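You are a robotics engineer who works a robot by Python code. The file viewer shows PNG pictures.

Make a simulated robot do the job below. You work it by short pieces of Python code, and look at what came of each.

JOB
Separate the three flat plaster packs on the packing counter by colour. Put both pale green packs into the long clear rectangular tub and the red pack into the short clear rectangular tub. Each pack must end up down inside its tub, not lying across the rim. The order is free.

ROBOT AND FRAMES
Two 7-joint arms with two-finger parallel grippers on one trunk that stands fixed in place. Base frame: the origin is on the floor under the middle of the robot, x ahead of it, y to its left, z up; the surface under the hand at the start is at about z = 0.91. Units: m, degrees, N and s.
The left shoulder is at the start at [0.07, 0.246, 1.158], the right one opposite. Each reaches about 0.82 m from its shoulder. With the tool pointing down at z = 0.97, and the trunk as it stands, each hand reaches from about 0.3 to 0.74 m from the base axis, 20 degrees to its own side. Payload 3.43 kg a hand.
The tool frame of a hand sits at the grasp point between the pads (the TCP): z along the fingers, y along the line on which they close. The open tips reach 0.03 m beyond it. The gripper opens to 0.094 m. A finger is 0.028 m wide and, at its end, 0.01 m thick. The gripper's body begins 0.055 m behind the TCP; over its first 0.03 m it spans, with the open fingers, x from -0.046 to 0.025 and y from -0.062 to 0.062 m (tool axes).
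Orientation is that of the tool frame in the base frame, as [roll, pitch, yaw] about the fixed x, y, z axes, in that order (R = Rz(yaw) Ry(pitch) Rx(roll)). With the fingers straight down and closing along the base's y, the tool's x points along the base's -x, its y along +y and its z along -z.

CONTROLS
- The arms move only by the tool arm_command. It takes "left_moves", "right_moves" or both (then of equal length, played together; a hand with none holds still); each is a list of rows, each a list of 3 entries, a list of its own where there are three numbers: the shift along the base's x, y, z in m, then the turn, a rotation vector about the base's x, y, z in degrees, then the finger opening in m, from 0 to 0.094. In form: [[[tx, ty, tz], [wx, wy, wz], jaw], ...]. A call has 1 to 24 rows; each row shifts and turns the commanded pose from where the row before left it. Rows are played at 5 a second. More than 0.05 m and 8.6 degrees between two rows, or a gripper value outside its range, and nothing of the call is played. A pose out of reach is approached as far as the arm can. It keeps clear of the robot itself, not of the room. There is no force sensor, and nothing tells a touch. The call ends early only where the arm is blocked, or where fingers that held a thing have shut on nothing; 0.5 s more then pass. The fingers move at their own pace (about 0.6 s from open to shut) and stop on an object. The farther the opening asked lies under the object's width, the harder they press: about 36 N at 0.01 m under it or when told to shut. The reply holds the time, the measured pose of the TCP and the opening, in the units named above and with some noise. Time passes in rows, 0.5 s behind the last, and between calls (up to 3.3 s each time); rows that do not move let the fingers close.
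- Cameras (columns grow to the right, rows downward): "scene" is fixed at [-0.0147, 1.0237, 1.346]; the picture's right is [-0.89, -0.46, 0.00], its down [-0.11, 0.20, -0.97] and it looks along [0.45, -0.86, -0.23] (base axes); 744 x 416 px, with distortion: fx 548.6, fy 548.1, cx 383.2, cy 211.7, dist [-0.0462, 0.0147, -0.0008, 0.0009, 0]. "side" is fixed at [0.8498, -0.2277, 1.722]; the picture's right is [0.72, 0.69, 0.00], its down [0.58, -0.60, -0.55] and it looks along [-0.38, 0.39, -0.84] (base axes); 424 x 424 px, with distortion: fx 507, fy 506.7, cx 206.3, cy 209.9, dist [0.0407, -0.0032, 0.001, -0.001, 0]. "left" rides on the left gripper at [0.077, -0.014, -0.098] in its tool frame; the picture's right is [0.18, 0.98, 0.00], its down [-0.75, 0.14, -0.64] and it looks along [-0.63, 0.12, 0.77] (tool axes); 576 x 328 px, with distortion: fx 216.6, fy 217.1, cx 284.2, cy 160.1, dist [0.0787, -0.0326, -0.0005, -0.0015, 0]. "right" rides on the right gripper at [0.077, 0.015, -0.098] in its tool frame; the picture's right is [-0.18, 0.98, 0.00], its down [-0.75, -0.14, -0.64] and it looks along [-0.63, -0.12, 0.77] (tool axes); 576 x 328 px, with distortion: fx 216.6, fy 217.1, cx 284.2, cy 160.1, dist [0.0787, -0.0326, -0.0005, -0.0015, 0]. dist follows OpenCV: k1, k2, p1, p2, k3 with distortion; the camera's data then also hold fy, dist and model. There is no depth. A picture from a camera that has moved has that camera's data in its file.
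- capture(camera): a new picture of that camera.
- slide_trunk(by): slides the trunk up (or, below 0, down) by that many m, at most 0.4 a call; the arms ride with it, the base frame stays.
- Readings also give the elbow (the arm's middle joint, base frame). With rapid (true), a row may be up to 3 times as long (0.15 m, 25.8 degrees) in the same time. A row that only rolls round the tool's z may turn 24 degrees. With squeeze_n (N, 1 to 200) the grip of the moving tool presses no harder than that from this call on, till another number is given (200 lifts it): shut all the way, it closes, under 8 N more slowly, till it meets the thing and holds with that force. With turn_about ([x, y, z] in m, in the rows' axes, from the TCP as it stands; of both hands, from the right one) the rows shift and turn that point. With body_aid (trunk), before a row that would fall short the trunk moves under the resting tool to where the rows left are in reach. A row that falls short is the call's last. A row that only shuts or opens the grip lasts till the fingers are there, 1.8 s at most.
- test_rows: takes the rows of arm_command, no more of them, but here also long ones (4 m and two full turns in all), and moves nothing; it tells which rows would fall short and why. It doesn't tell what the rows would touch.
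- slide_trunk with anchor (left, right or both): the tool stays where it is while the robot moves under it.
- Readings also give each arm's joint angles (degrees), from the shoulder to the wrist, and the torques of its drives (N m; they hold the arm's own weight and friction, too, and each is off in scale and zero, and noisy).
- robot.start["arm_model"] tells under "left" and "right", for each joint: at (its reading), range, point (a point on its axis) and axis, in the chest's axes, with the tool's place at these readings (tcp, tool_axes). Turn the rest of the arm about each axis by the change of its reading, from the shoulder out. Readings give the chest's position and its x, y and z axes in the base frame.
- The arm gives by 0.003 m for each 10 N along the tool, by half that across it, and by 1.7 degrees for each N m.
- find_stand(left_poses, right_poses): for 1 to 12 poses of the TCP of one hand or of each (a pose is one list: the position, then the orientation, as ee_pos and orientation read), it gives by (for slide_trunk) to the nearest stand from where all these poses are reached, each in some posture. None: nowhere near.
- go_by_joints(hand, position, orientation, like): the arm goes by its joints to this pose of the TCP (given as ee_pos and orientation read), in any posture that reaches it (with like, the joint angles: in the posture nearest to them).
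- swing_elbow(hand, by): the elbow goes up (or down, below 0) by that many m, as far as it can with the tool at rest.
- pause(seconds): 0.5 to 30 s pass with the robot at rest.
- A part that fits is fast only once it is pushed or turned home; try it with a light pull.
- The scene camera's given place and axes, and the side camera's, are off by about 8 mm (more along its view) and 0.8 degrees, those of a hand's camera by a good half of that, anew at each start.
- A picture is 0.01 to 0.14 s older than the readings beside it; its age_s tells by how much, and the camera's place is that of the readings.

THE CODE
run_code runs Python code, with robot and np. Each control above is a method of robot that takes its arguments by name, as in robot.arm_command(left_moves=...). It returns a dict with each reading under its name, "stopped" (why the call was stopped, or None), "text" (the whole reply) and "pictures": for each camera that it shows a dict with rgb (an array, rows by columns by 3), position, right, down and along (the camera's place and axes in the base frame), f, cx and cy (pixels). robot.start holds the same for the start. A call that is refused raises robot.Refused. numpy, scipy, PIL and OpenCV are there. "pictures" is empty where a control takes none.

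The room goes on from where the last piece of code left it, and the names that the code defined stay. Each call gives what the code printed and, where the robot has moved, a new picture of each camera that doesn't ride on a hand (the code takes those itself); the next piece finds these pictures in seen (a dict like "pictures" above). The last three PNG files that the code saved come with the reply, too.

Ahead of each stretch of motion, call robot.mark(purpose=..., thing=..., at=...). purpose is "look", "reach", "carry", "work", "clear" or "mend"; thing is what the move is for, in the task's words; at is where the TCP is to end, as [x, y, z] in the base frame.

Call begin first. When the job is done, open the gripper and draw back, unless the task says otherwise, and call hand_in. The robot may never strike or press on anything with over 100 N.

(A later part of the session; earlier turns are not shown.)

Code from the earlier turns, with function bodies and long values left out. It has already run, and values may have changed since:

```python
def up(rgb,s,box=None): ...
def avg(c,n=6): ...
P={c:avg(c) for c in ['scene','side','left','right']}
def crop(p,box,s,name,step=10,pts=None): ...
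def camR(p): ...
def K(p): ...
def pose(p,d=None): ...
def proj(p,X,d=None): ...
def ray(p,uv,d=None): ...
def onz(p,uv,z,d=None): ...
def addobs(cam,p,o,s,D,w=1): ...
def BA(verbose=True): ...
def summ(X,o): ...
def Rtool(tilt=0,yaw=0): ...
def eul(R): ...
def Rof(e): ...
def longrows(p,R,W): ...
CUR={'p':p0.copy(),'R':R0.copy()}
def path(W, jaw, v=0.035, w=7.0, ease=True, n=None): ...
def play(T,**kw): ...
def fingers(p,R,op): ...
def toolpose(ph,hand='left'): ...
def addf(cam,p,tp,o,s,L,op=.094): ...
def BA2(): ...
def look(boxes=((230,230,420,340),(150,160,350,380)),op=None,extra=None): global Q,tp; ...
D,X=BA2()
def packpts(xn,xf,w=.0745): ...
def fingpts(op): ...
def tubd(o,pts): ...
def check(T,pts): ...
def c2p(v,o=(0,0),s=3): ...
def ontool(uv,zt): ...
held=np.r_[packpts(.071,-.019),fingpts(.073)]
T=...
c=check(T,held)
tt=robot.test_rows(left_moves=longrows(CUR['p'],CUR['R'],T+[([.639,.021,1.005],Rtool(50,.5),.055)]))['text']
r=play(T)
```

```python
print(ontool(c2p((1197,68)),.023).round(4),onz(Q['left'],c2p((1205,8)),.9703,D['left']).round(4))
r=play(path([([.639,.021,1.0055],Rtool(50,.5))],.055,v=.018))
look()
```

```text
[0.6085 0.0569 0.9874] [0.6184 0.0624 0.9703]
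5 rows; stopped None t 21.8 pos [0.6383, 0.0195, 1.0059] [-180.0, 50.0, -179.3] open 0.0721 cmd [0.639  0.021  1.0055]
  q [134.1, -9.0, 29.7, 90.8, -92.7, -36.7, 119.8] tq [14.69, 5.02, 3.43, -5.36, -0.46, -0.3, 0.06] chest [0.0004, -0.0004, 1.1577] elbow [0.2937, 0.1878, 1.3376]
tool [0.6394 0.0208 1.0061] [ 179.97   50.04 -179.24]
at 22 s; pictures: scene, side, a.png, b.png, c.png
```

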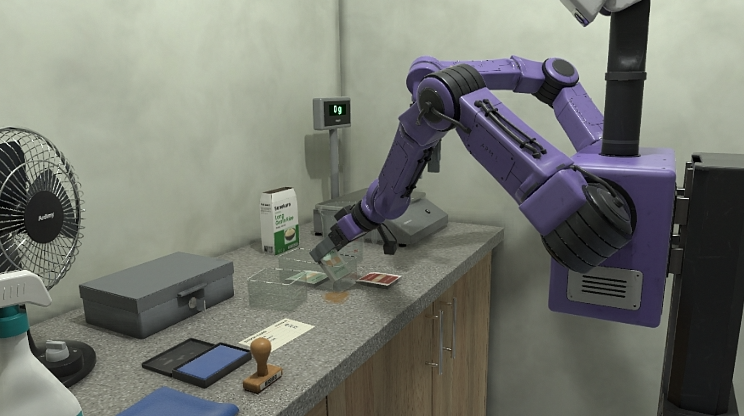

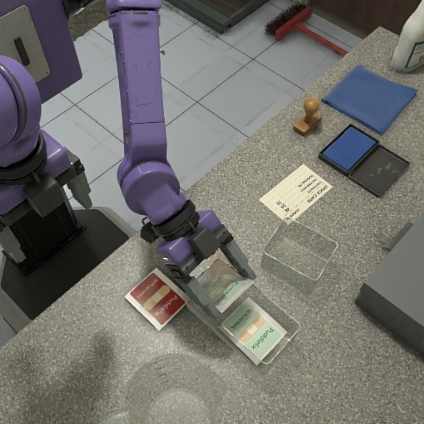

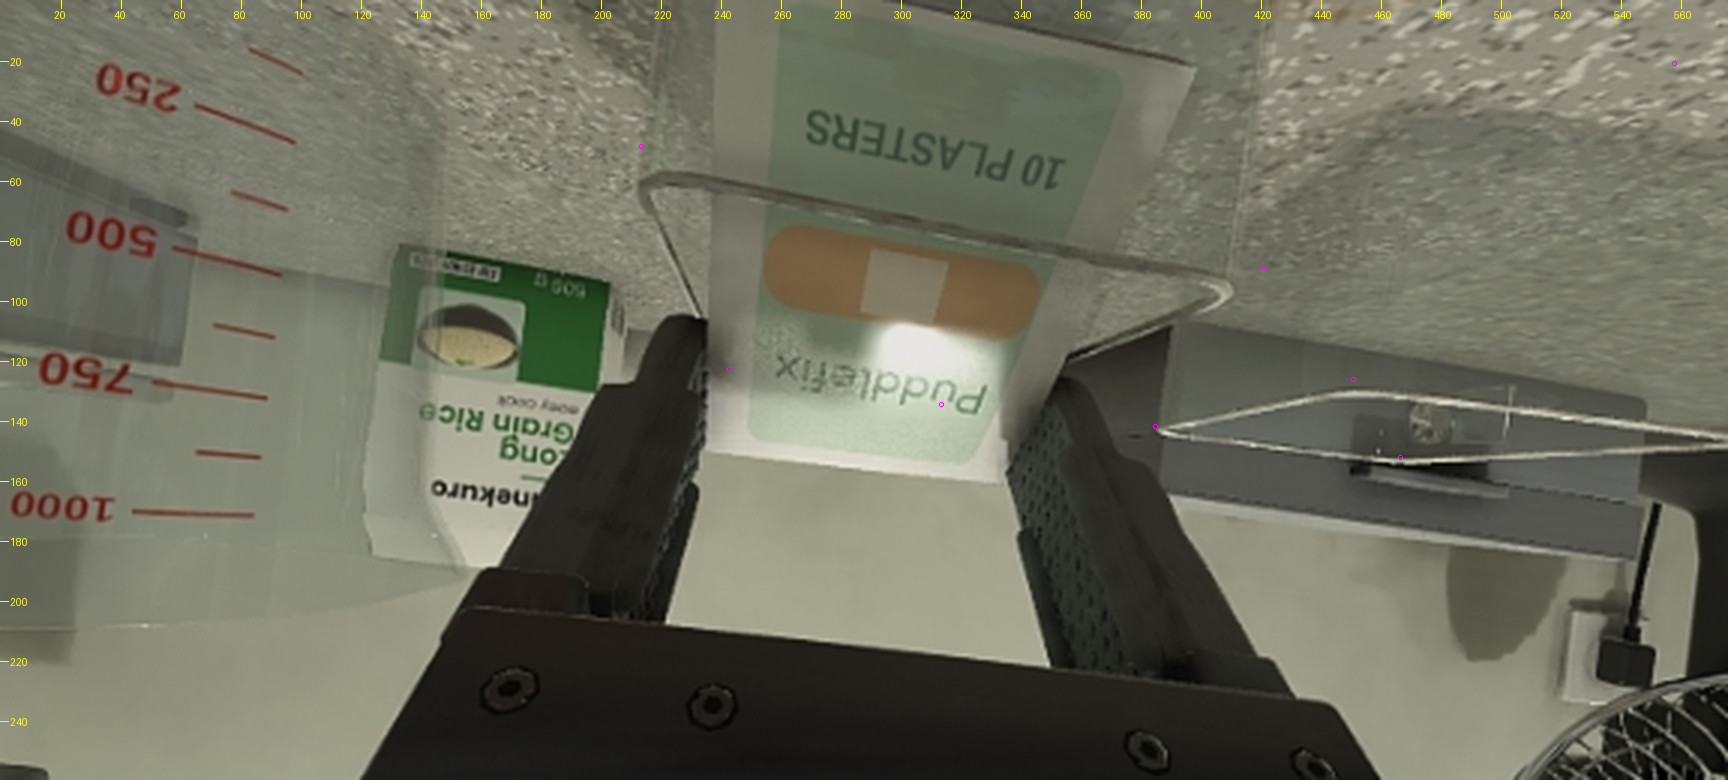

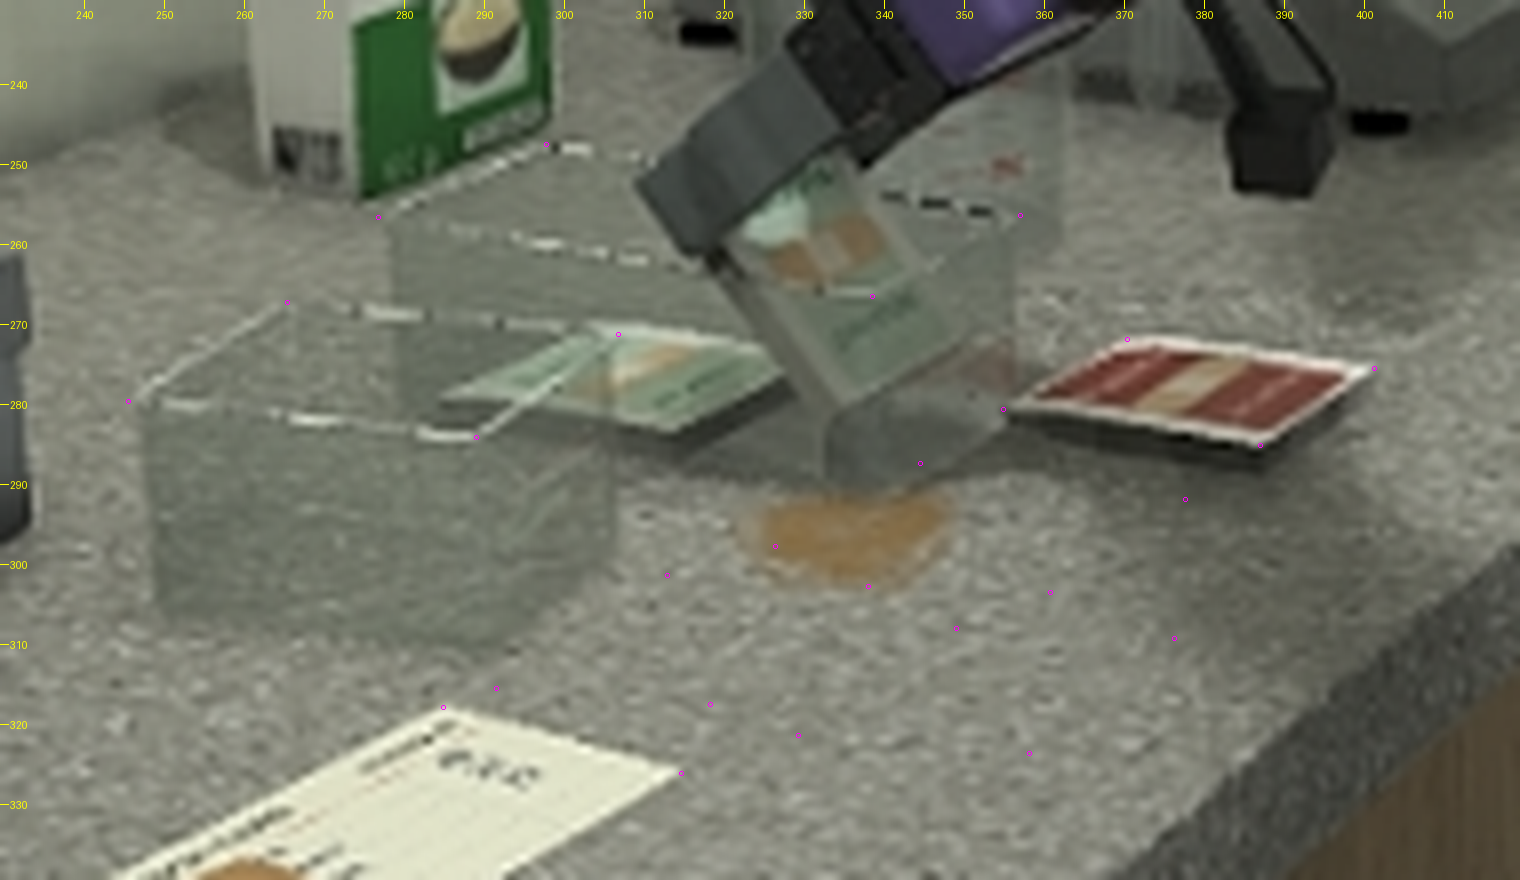

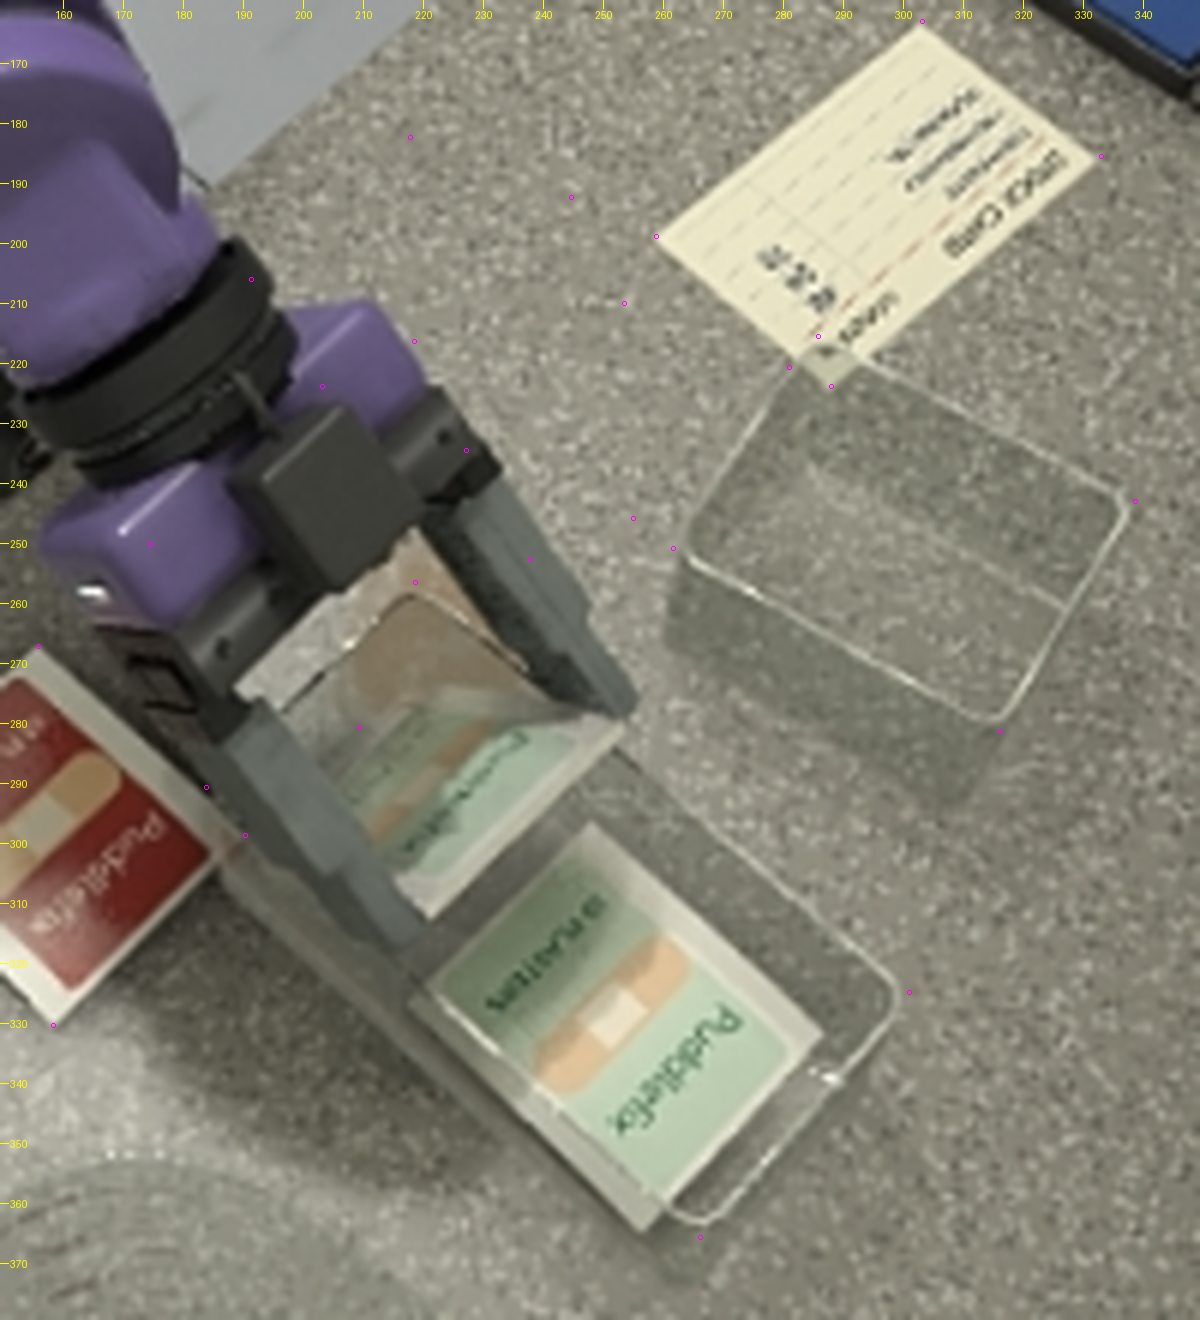

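```python
robot.mark(purpose='clear',thing='second pale green plaster pack',at=[.638,.021,1.005])
r=play([(CUR['p'],CUR['R'],.09)])
look()
def tri(L):
    A=np.zeros((3,3));b=np.zeros(3)
    for cam,p,uv in L:
        c,v=ray(p,uv,D[cam]); M=np.eye(3)-np.outer(v,v); A+=M; b+=M@c
    return np.linalg.solve(A,b)
J=tri([('scene',P['scene'],(343,205.5)),('side',P['side'],(176,402))]); print('jug rim centre',J)
for uv in [(176,353),(126,400),(227,392),(140,368),(100,420)]: print(onz(P['side'],uv,J[2],D['side']).round(3))
print('handle',onz(P['scene'],(377,207),J[2]-.005,D['scene']))
T=path([([.615,.018,1.04],Rtool(42,.5)),([.570,-.02,1.025],Rtool(4,.2)),([.572,-.0445,.985],Rtool(0,.2)),([.577,-.0445,.9405],Rtool(0,.2))],.09,v=.03,w=7.8)
c=check(T,fingpts(.09))
print(robot.test_rows(left_moves=longrows(CUR['p'],CUR['R'],T))['text'])
```

```text
1 rows; stopped None t 22.4 pos [0.6393, 0.0214, 1.0045] [179.9, 50.0, -179.4] open 0.0902 cmd [0.639  0.021  1.0055]
  q [134.2, -9.0, 29.6, 90.9, -93.0, -36.7, 120.0] tq [15.14, 5.75, 3.65, -5.09, -0.36, -0.36, 0.02] chest [0.0003, -0.0003, 1.1577] elbow [0.292, 0.1892, 1.3395]
tool [0.6389 0.0207 1.006 ] [ 179.95   50.13 -179.27]
jug rim centre [ 0.72118368 -0.1563956   1.05323273]
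[ 0.68  -0.112  1.053]
[ 0.677 -0.196  1.053]
[ 0.762 -0.102  1.053]
[ 0.66  -0.158  1.053]
[ 0.671 -0.233  1.053]
handle [ 0.64086998 -0.20020918  1.04823273]
[0.632 0.02  1.014] [0.008  0.0434 0.9776]
[0.62  0.016 1.027] [0.0164 0.0477 0.9865]
[0.608 0.01  1.033] [0.026  0.0579 0.9961]
[0.598 0.003 1.034] [0.0301 0.0698 1.0002]
[ 0.589 -0.004  1.031] [0.0296 0.0777 0.9982]
[ 0.581 -0.012  1.027] [0.0286 0.0846 0.9942]
[ 0.573 -0.023  1.018] [0.0201 0.0937 0.9863]
[ 0.572 -0.037  0.995] [0.01   0.1049 0.9649]
[ 0.574 -0.043  0.968] [0.009  0.1099 0.9381]
[ 0.576 -0.044  0.95 ] [0.0071 0.1123 0.9197]
[ 0.577 -0.044  0.94 ] [0.0061 0.1122 0.9105]
every row is in reach
at 22 s; pictures: scene, side, a.png, b.png, c.png
```

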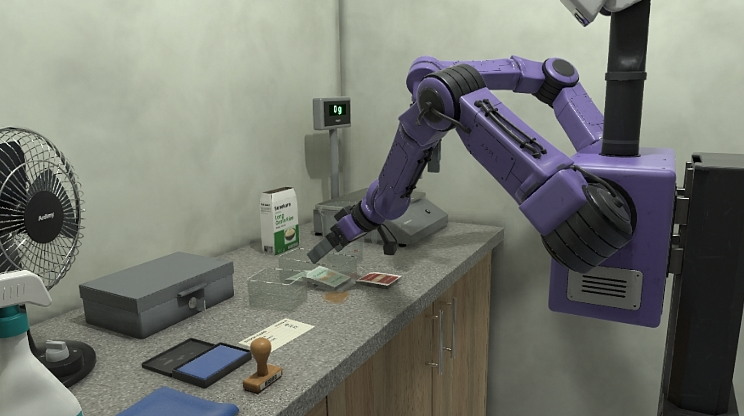

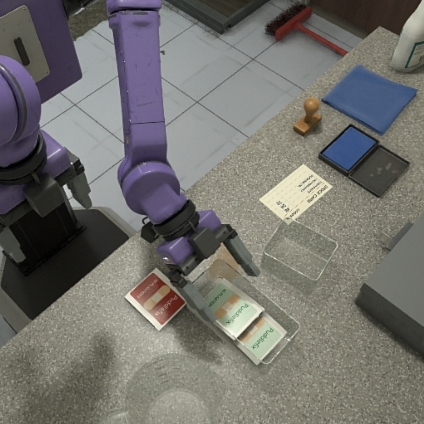

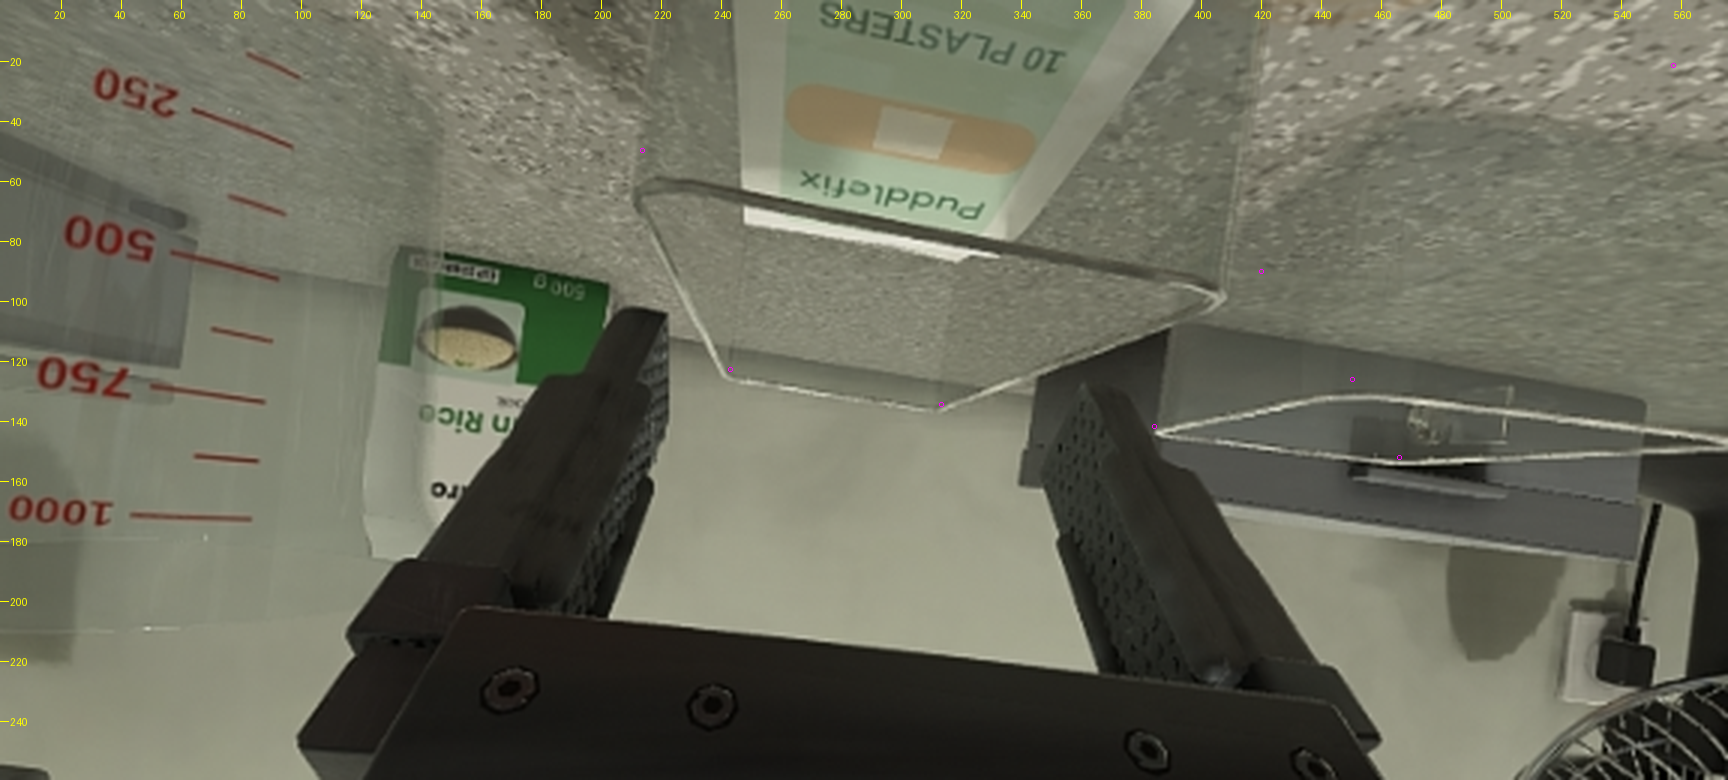

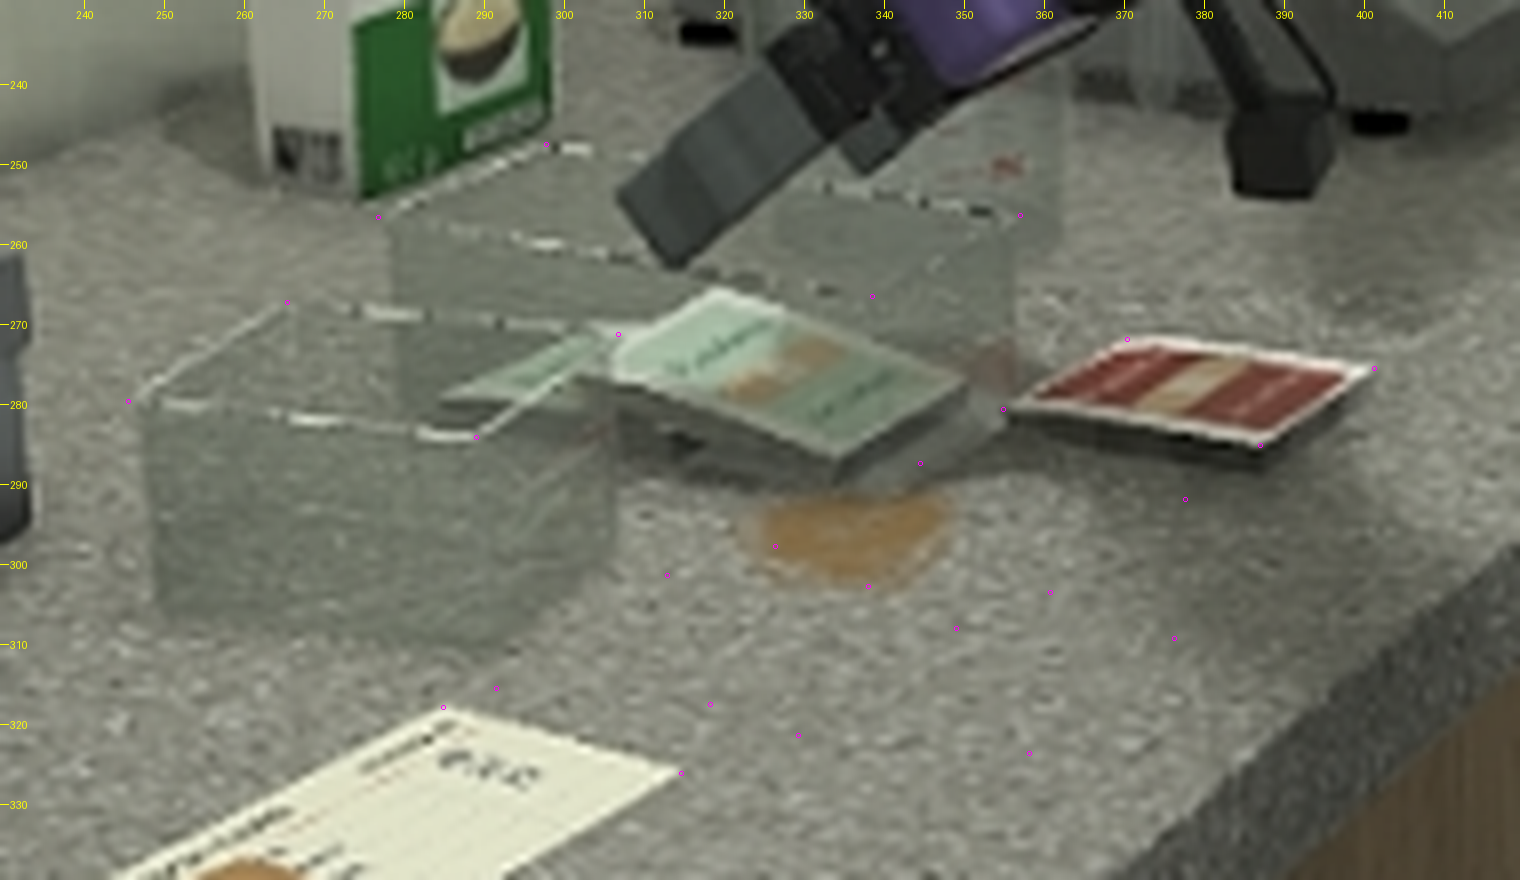

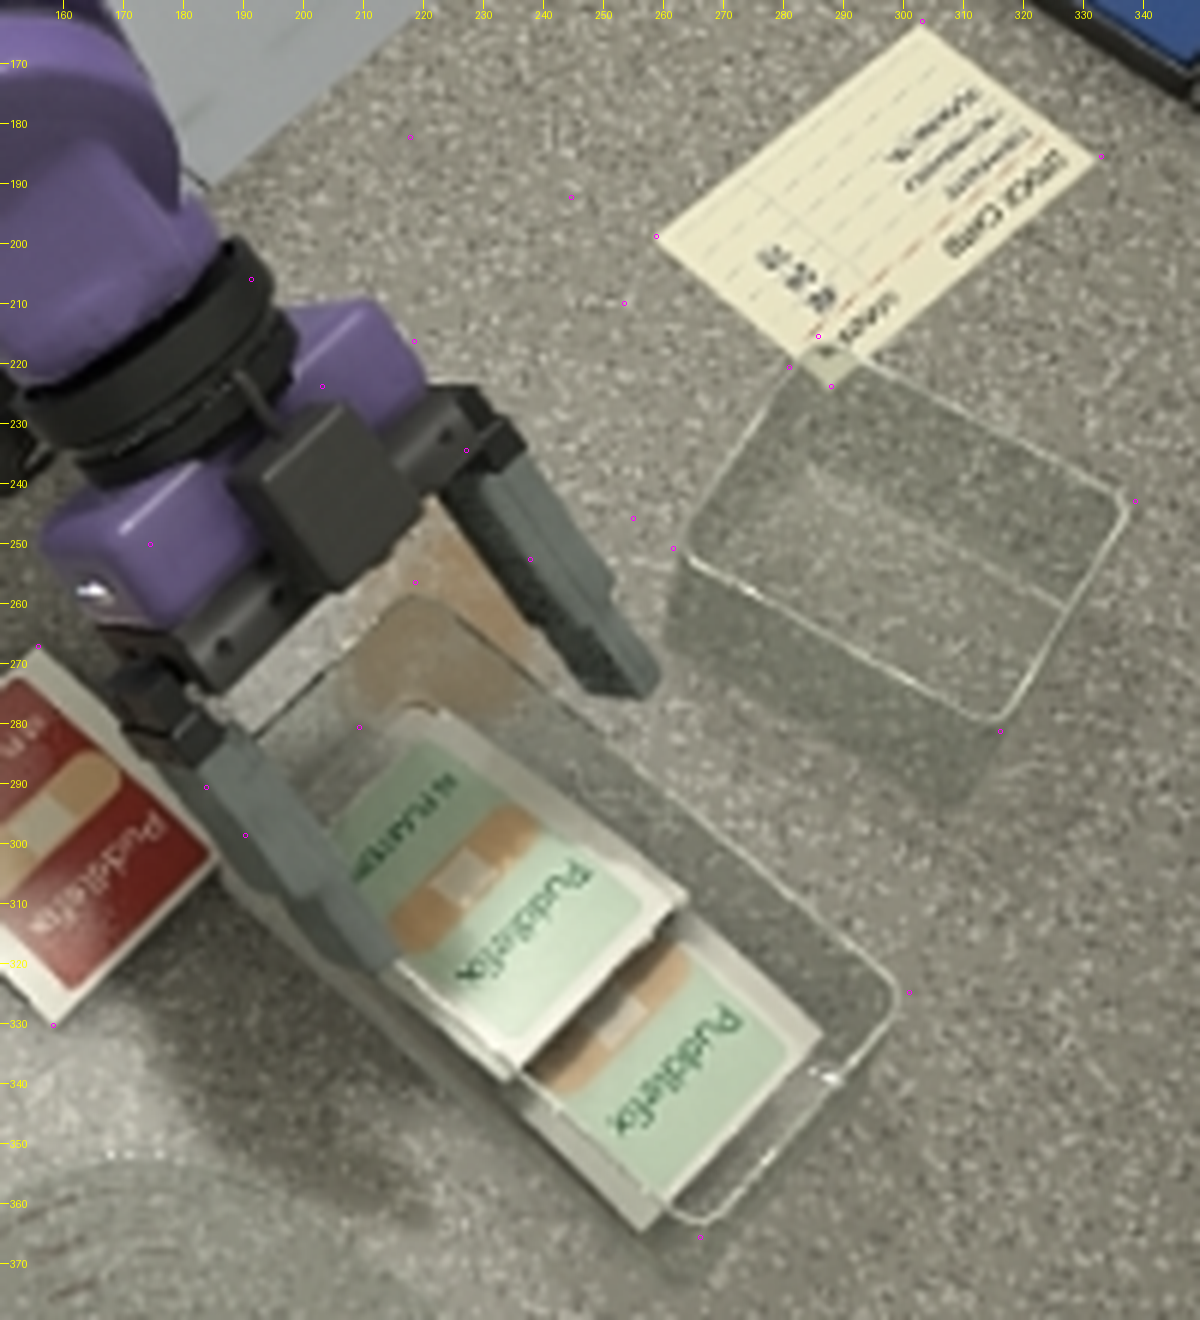

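```python
T=path([([.615,.02,1.04],Rtool(42,.5)),([.566,-.018,1.025],Rtool(3,.2)),([.570,-.0445,.98],Rtool(0,.2)),([.5775,-.0445,.9405],Rtool(0,.2))],.09,v=.028,w=7.8)
c=check(T,fingpts(.09))
tt=robot.test_rows(left_moves=longrows(CUR['p'],CUR['R'],T))['text']; print(tt); assert 'every row is in reach' in tt
robot.mark(purpose='reach',thing='red plaster pack',at=[.577,-.045,.940])
r=play(T)
look(boxes=((230,230,420,340),(110,170,350,380)))
```

```text
[0.633 0.02  1.014] [0.008  0.0432 0.9775]
[0.62  0.017 1.026] [0.0163 0.0469 0.9863]
[0.607 0.012 1.033] [0.026  0.0569 0.9961]
[0.596 0.005 1.034] [0.0302 0.0689 1.0002]
[ 0.586 -0.002  1.031] [0.03   0.0767 0.9981]
[ 0.577 -0.011  1.026] [0.0287 0.0842 0.9938]
[ 0.569 -0.022  1.015] [0.0199 0.0941 0.9843]
[ 0.569 -0.036  0.993] [0.0131 0.1059 0.9624]
[ 0.573 -0.043  0.967] [0.0103 0.1102 0.9368]
[ 0.576 -0.044  0.949] [0.0073 0.1125 0.9193]
[ 0.578 -0.044  0.94 ] [0.0056 0.1119 0.9105]
every row is in reach
11 rows; stopped None t 25.2 pos [0.5764, -0.047, 0.9403] [179.9, -0.1, -179.8] open 0.0902 cmd [ 0.5775 -0.0445  0.9405]
  q [107.8, -9.5, 49.0, 52.7, -22.9, -82.9, 71.4] tq [15.93, 3.42, 5.32, -4.0, -0.21, -0.27, 0.06] chest [0.0, -0.0002, 1.1586] elbow [0.3428, 0.1768, 1.2288]
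tool [ 0.5758 -0.045   0.9393] [ 1.8000e+02 -1.0000e-01 -1.7993e+02]
at 25 s; pictures: scene, side, a.png, b.png, c.png
```

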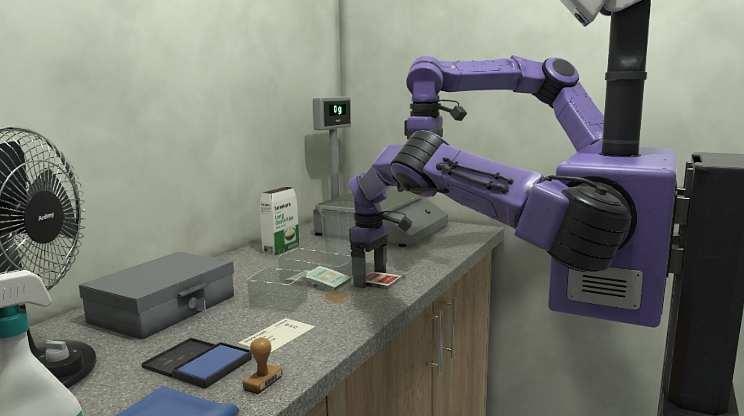

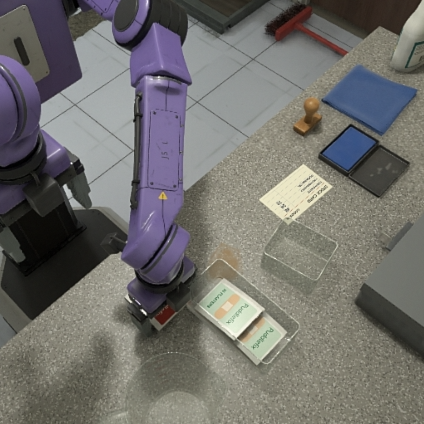

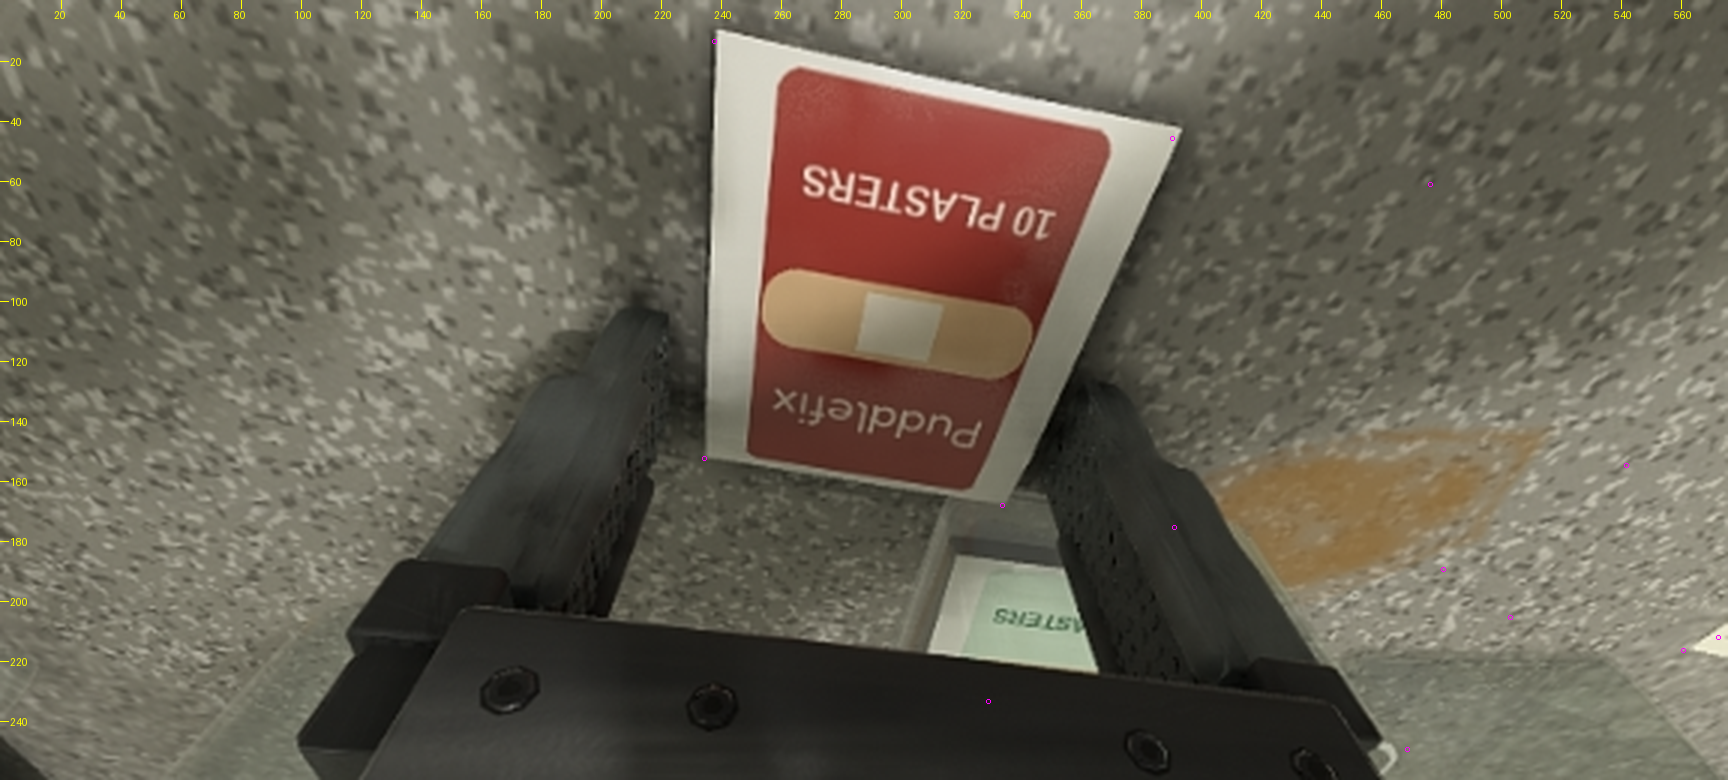

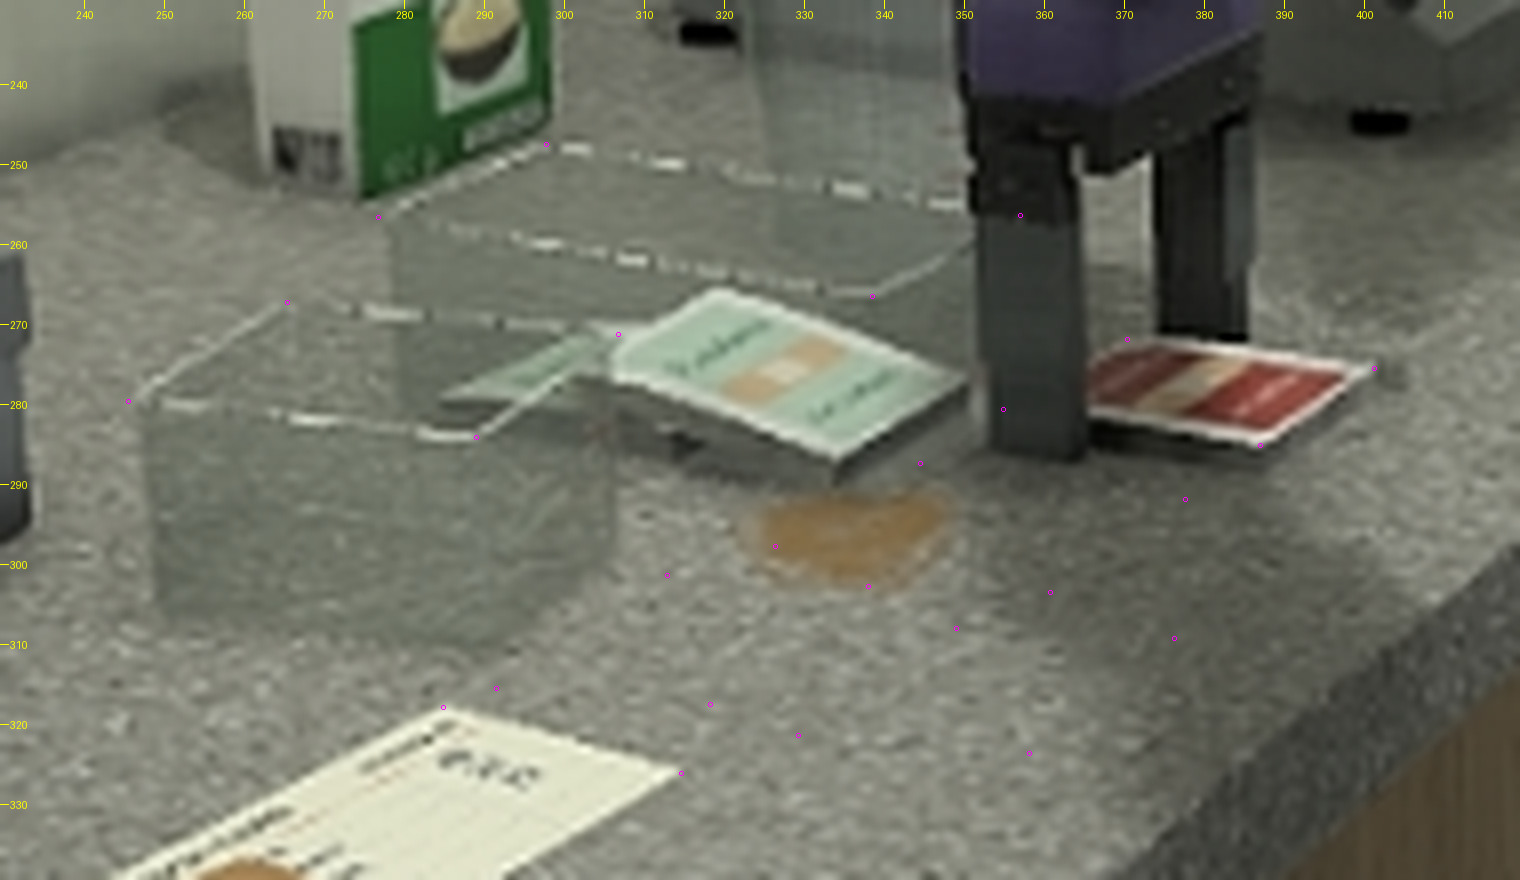

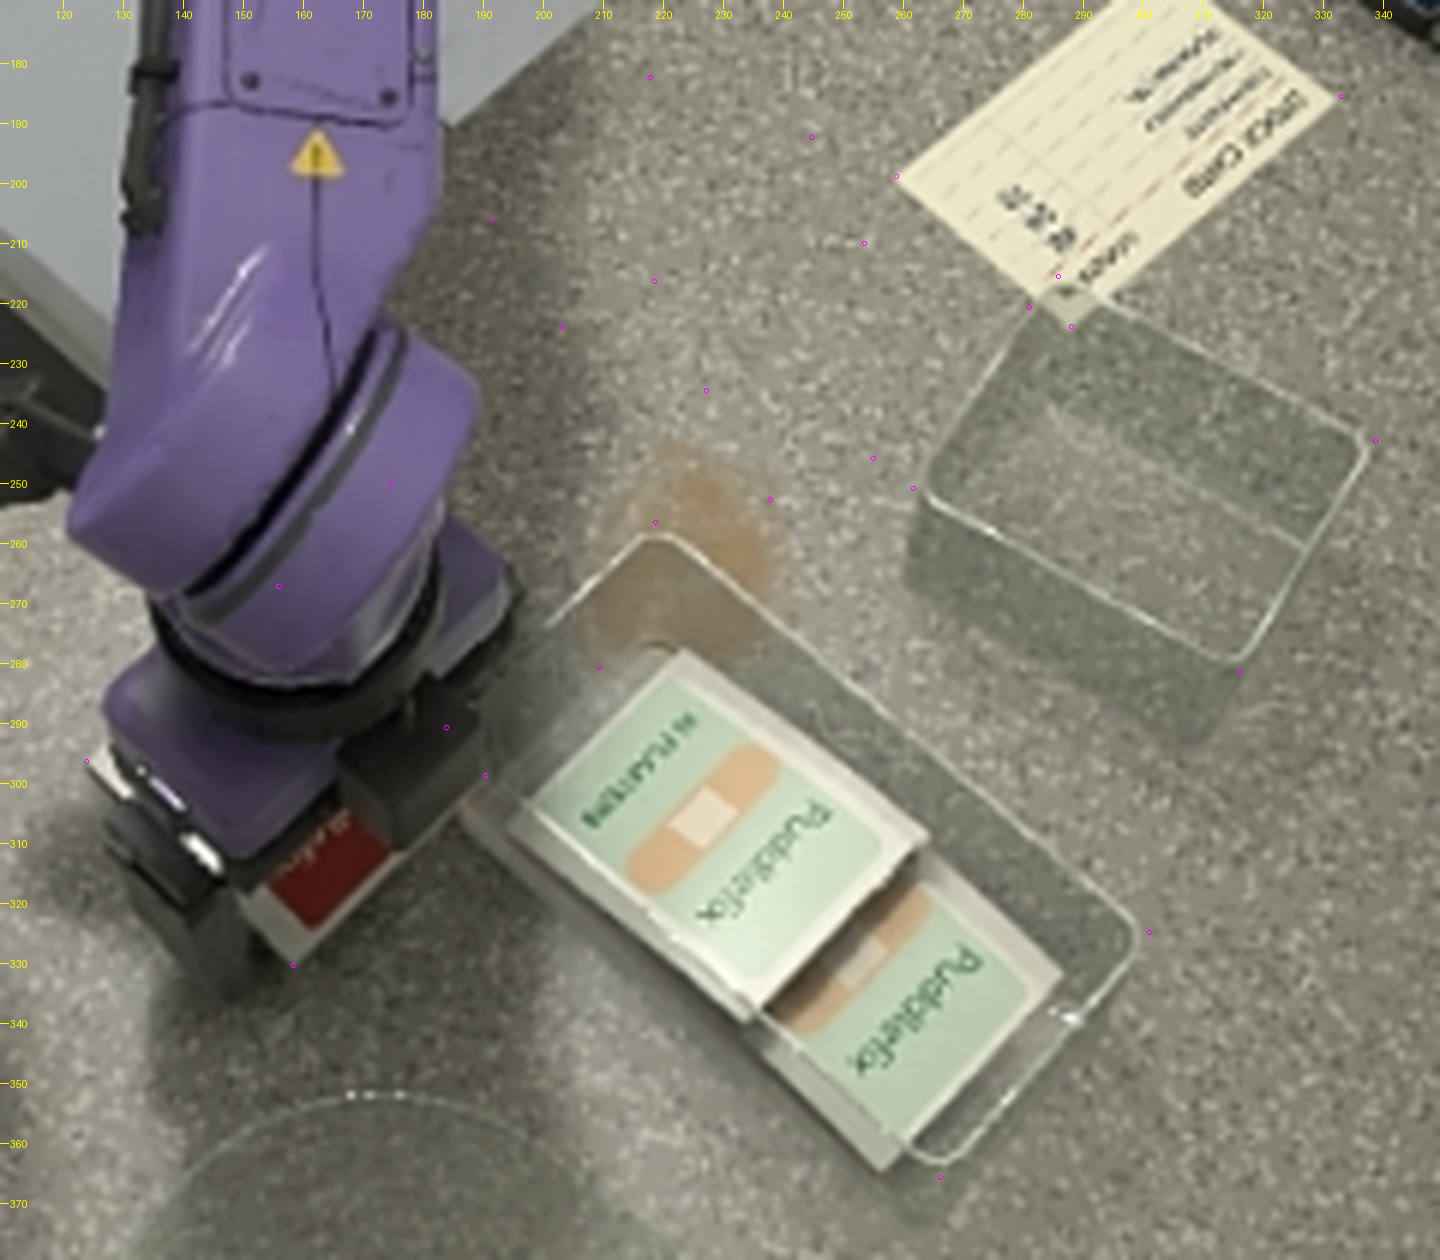

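```python
for n,v,z in [('Anl',(591,820),.919),('Anr',(407,1001),.919),('Afl',(823,1032),.9165),('Afr',(641,1232),.9165)]: print(n,onz(Q['side'],c2p(v,(150,160),6),z,D['side']).round(4))
print('Anl',tri([('side',Q['side'],c2p((591,820),(150,160),6)),('scene',Q['scene'],c2p((670,433),(230,230),8))]).round(4))
for n,a,b in [('Dnl',(683,648),(836,459)),('Dnr',(505,825),(968,378)),('Dfr',(745,1024),(715,287))]: print(n,tri([('side',Q['side'],c2p(a,(110,170),6)),('scene',Q['scene'],c2p(b,(230,230),8))]).round(4))
r=play([(CUR['p'],CUR['R'],.055)],squeeze_n=14)
Q['left']=avg('left',3); tp=toolpose(Q['left']); crop(Q['left'],(0,0,576,260),3,'a.png',20)
```

```text
Anl [0.6652 0.0614 0.919 ]
Anr [ 0.6636 -0.0124  0.919 ]
Afl [0.7499 0.0596 0.9165]
Afr [ 0.7492 -0.0148  0.9165]
Anl [0.6657 0.0617 0.9193]
Dnl [0.6123 0.0581 0.9191]
Dnr [ 0.6131 -0.0152  0.9195]
Dfr [ 0.7016 -0.0149  0.9348]
1 rows; stopped None t 26.4 pos [0.5763, -0.0467, 0.9403] [179.9, 0.0, -179.8] open 0.0723 cmd [ 0.5775 -0.0445  0.9405]
  q [108.0, -9.4, 48.9, 53.0, -23.1, -82.6, 71.4] tq [15.76, 2.79, 5.7, -3.52, -0.02, -0.1, -0.02] chest [0.0001, 0.0, 1.1585] elbow [0.343, 0.1785, 1.2276]
at 26 s; pictures: scene, side, a.png
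```

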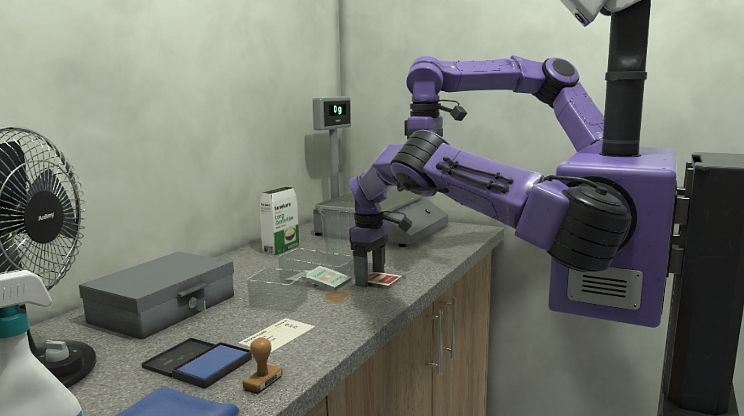

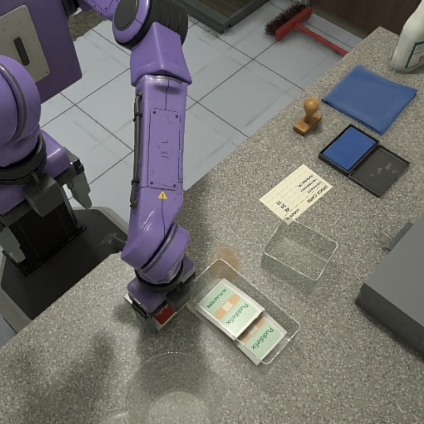

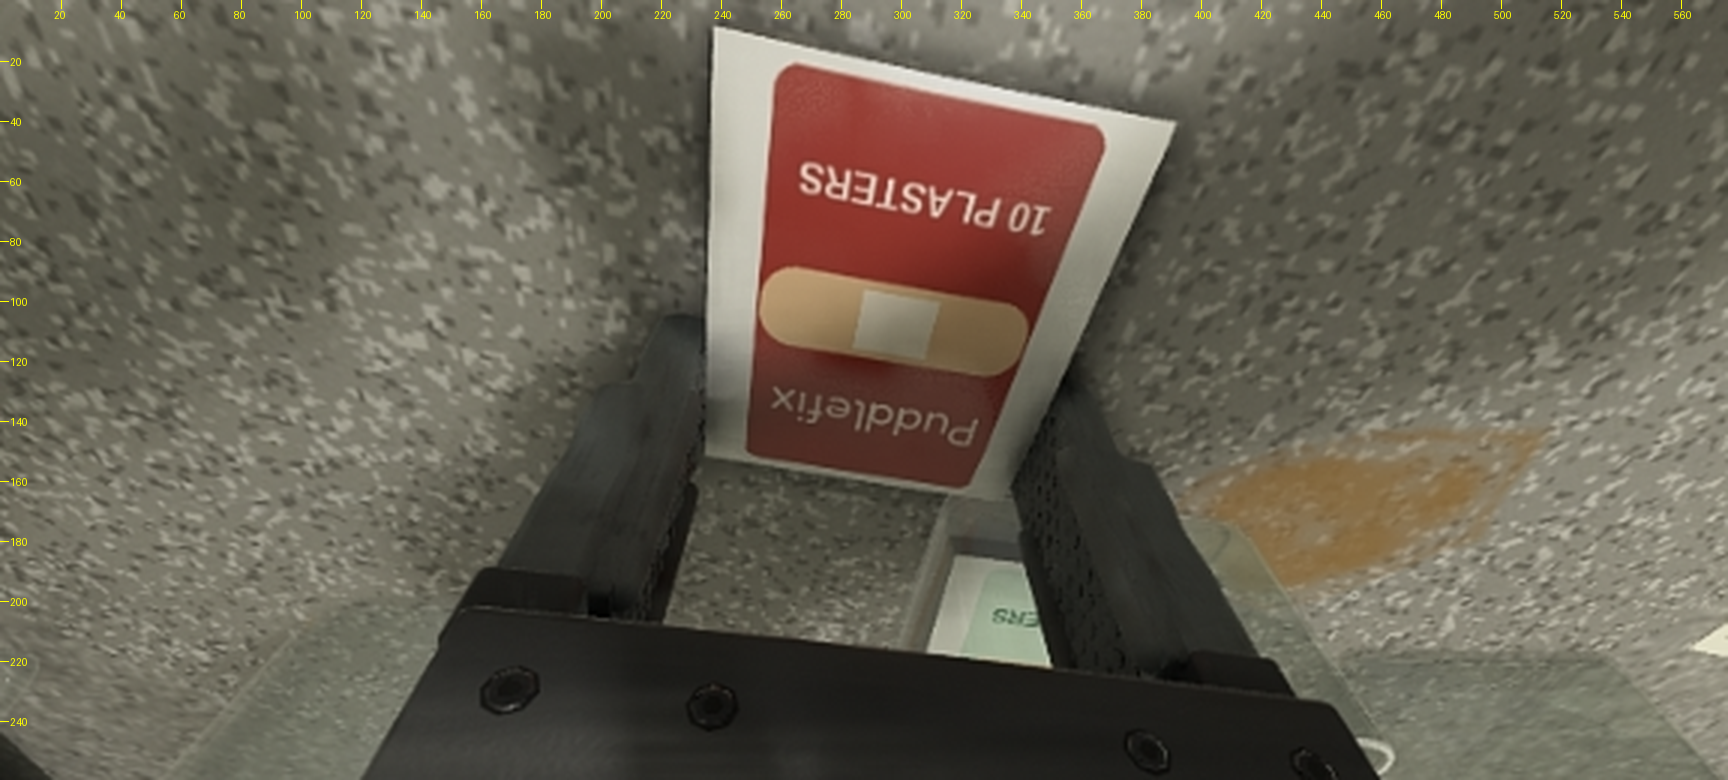

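```python
held=np.r_[packpts(.0635,-.021),fingpts(.073)]
T=path([([.561,-.044,.98],Rtool(0,.2)),([.556,-.02,1.045],Rtool(3,1)),([.60,.09,1.07],Rtool(28,6)),([.664,.1654,1.078],Rtool(50,10.4)),([.667,.166,1.053],Rtool(50,10.4))],.055,v=.031,w=7.5)
c=check(T,held); assert c[2:,:2].min()>.006
tt=robot.test_rows(left_moves=longrows(CUR['p'],CUR['R'],T+[([.666,.166,1.005],Rtool(50,10.4),.055)]))['text']; print(tt); assert 'every row is in reach' in tt
robot.mark(purpose='carry',thing='red plaster pack into the short clear tub',at=[.665,.1655,1.005])
r=play(T)
look(boxes=((220,220,410,330),(180,130,370,330)))
```

```text
[ 0.573 -0.044  0.952] [2.000e-04 1.200e-01 9.113e-01]
[ 0.566 -0.042  0.974] [0.0049 0.1215 0.9251]
[ 0.56  -0.035  1.003] [0.0119 0.1222 0.9487]
[ 0.559 -0.022  1.029] [0.0177 0.1193 0.9754]
[5.650e-01 1.000e-03 1.046e+00] [0.0353 0.1038 0.9965]
[0.575 0.028 1.056] [0.0498 0.088  1.0064]
[0.586 0.055 1.062] [0.0563 0.0778 1.0094]
[0.6   0.081 1.067] [0.0516 0.0745 1.0098]
[0.615 0.106 1.071] [0.0415 0.0665 1.0097]
[0.634 0.13  1.074] [0.0407 0.0507 1.0089]
[0.653 0.152 1.073] [0.0495 0.0344 1.0045]
[0.664 0.164 1.062] [0.0612 0.0231 0.9932]
[0.667 0.166 1.053] [0.0652 0.0141 0.9838]
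every row is in reach
13 rows; stopped None t 29.5 pos [0.6662, 0.1663, 1.0523] [-179.9, 49.7, -169.6] open 0.0722 cmd [0.667 0.166 1.053]
  q [138.8, 9.4, 25.3, 95.0, -90.6, -39.0, 109.0] tq [15.17, 1.68, 4.69, -5.77, -0.48, -0.2, 0.05] chest [-0.0001, 0.0007, 1.1589] elbow [0.2825, 0.2799, 1.3603]
tool [0.6666 0.1662 1.0533] [ 179.91   49.81 -169.76]
at 30 s; pictures: scene, side, a.png, b.png, c.png
```

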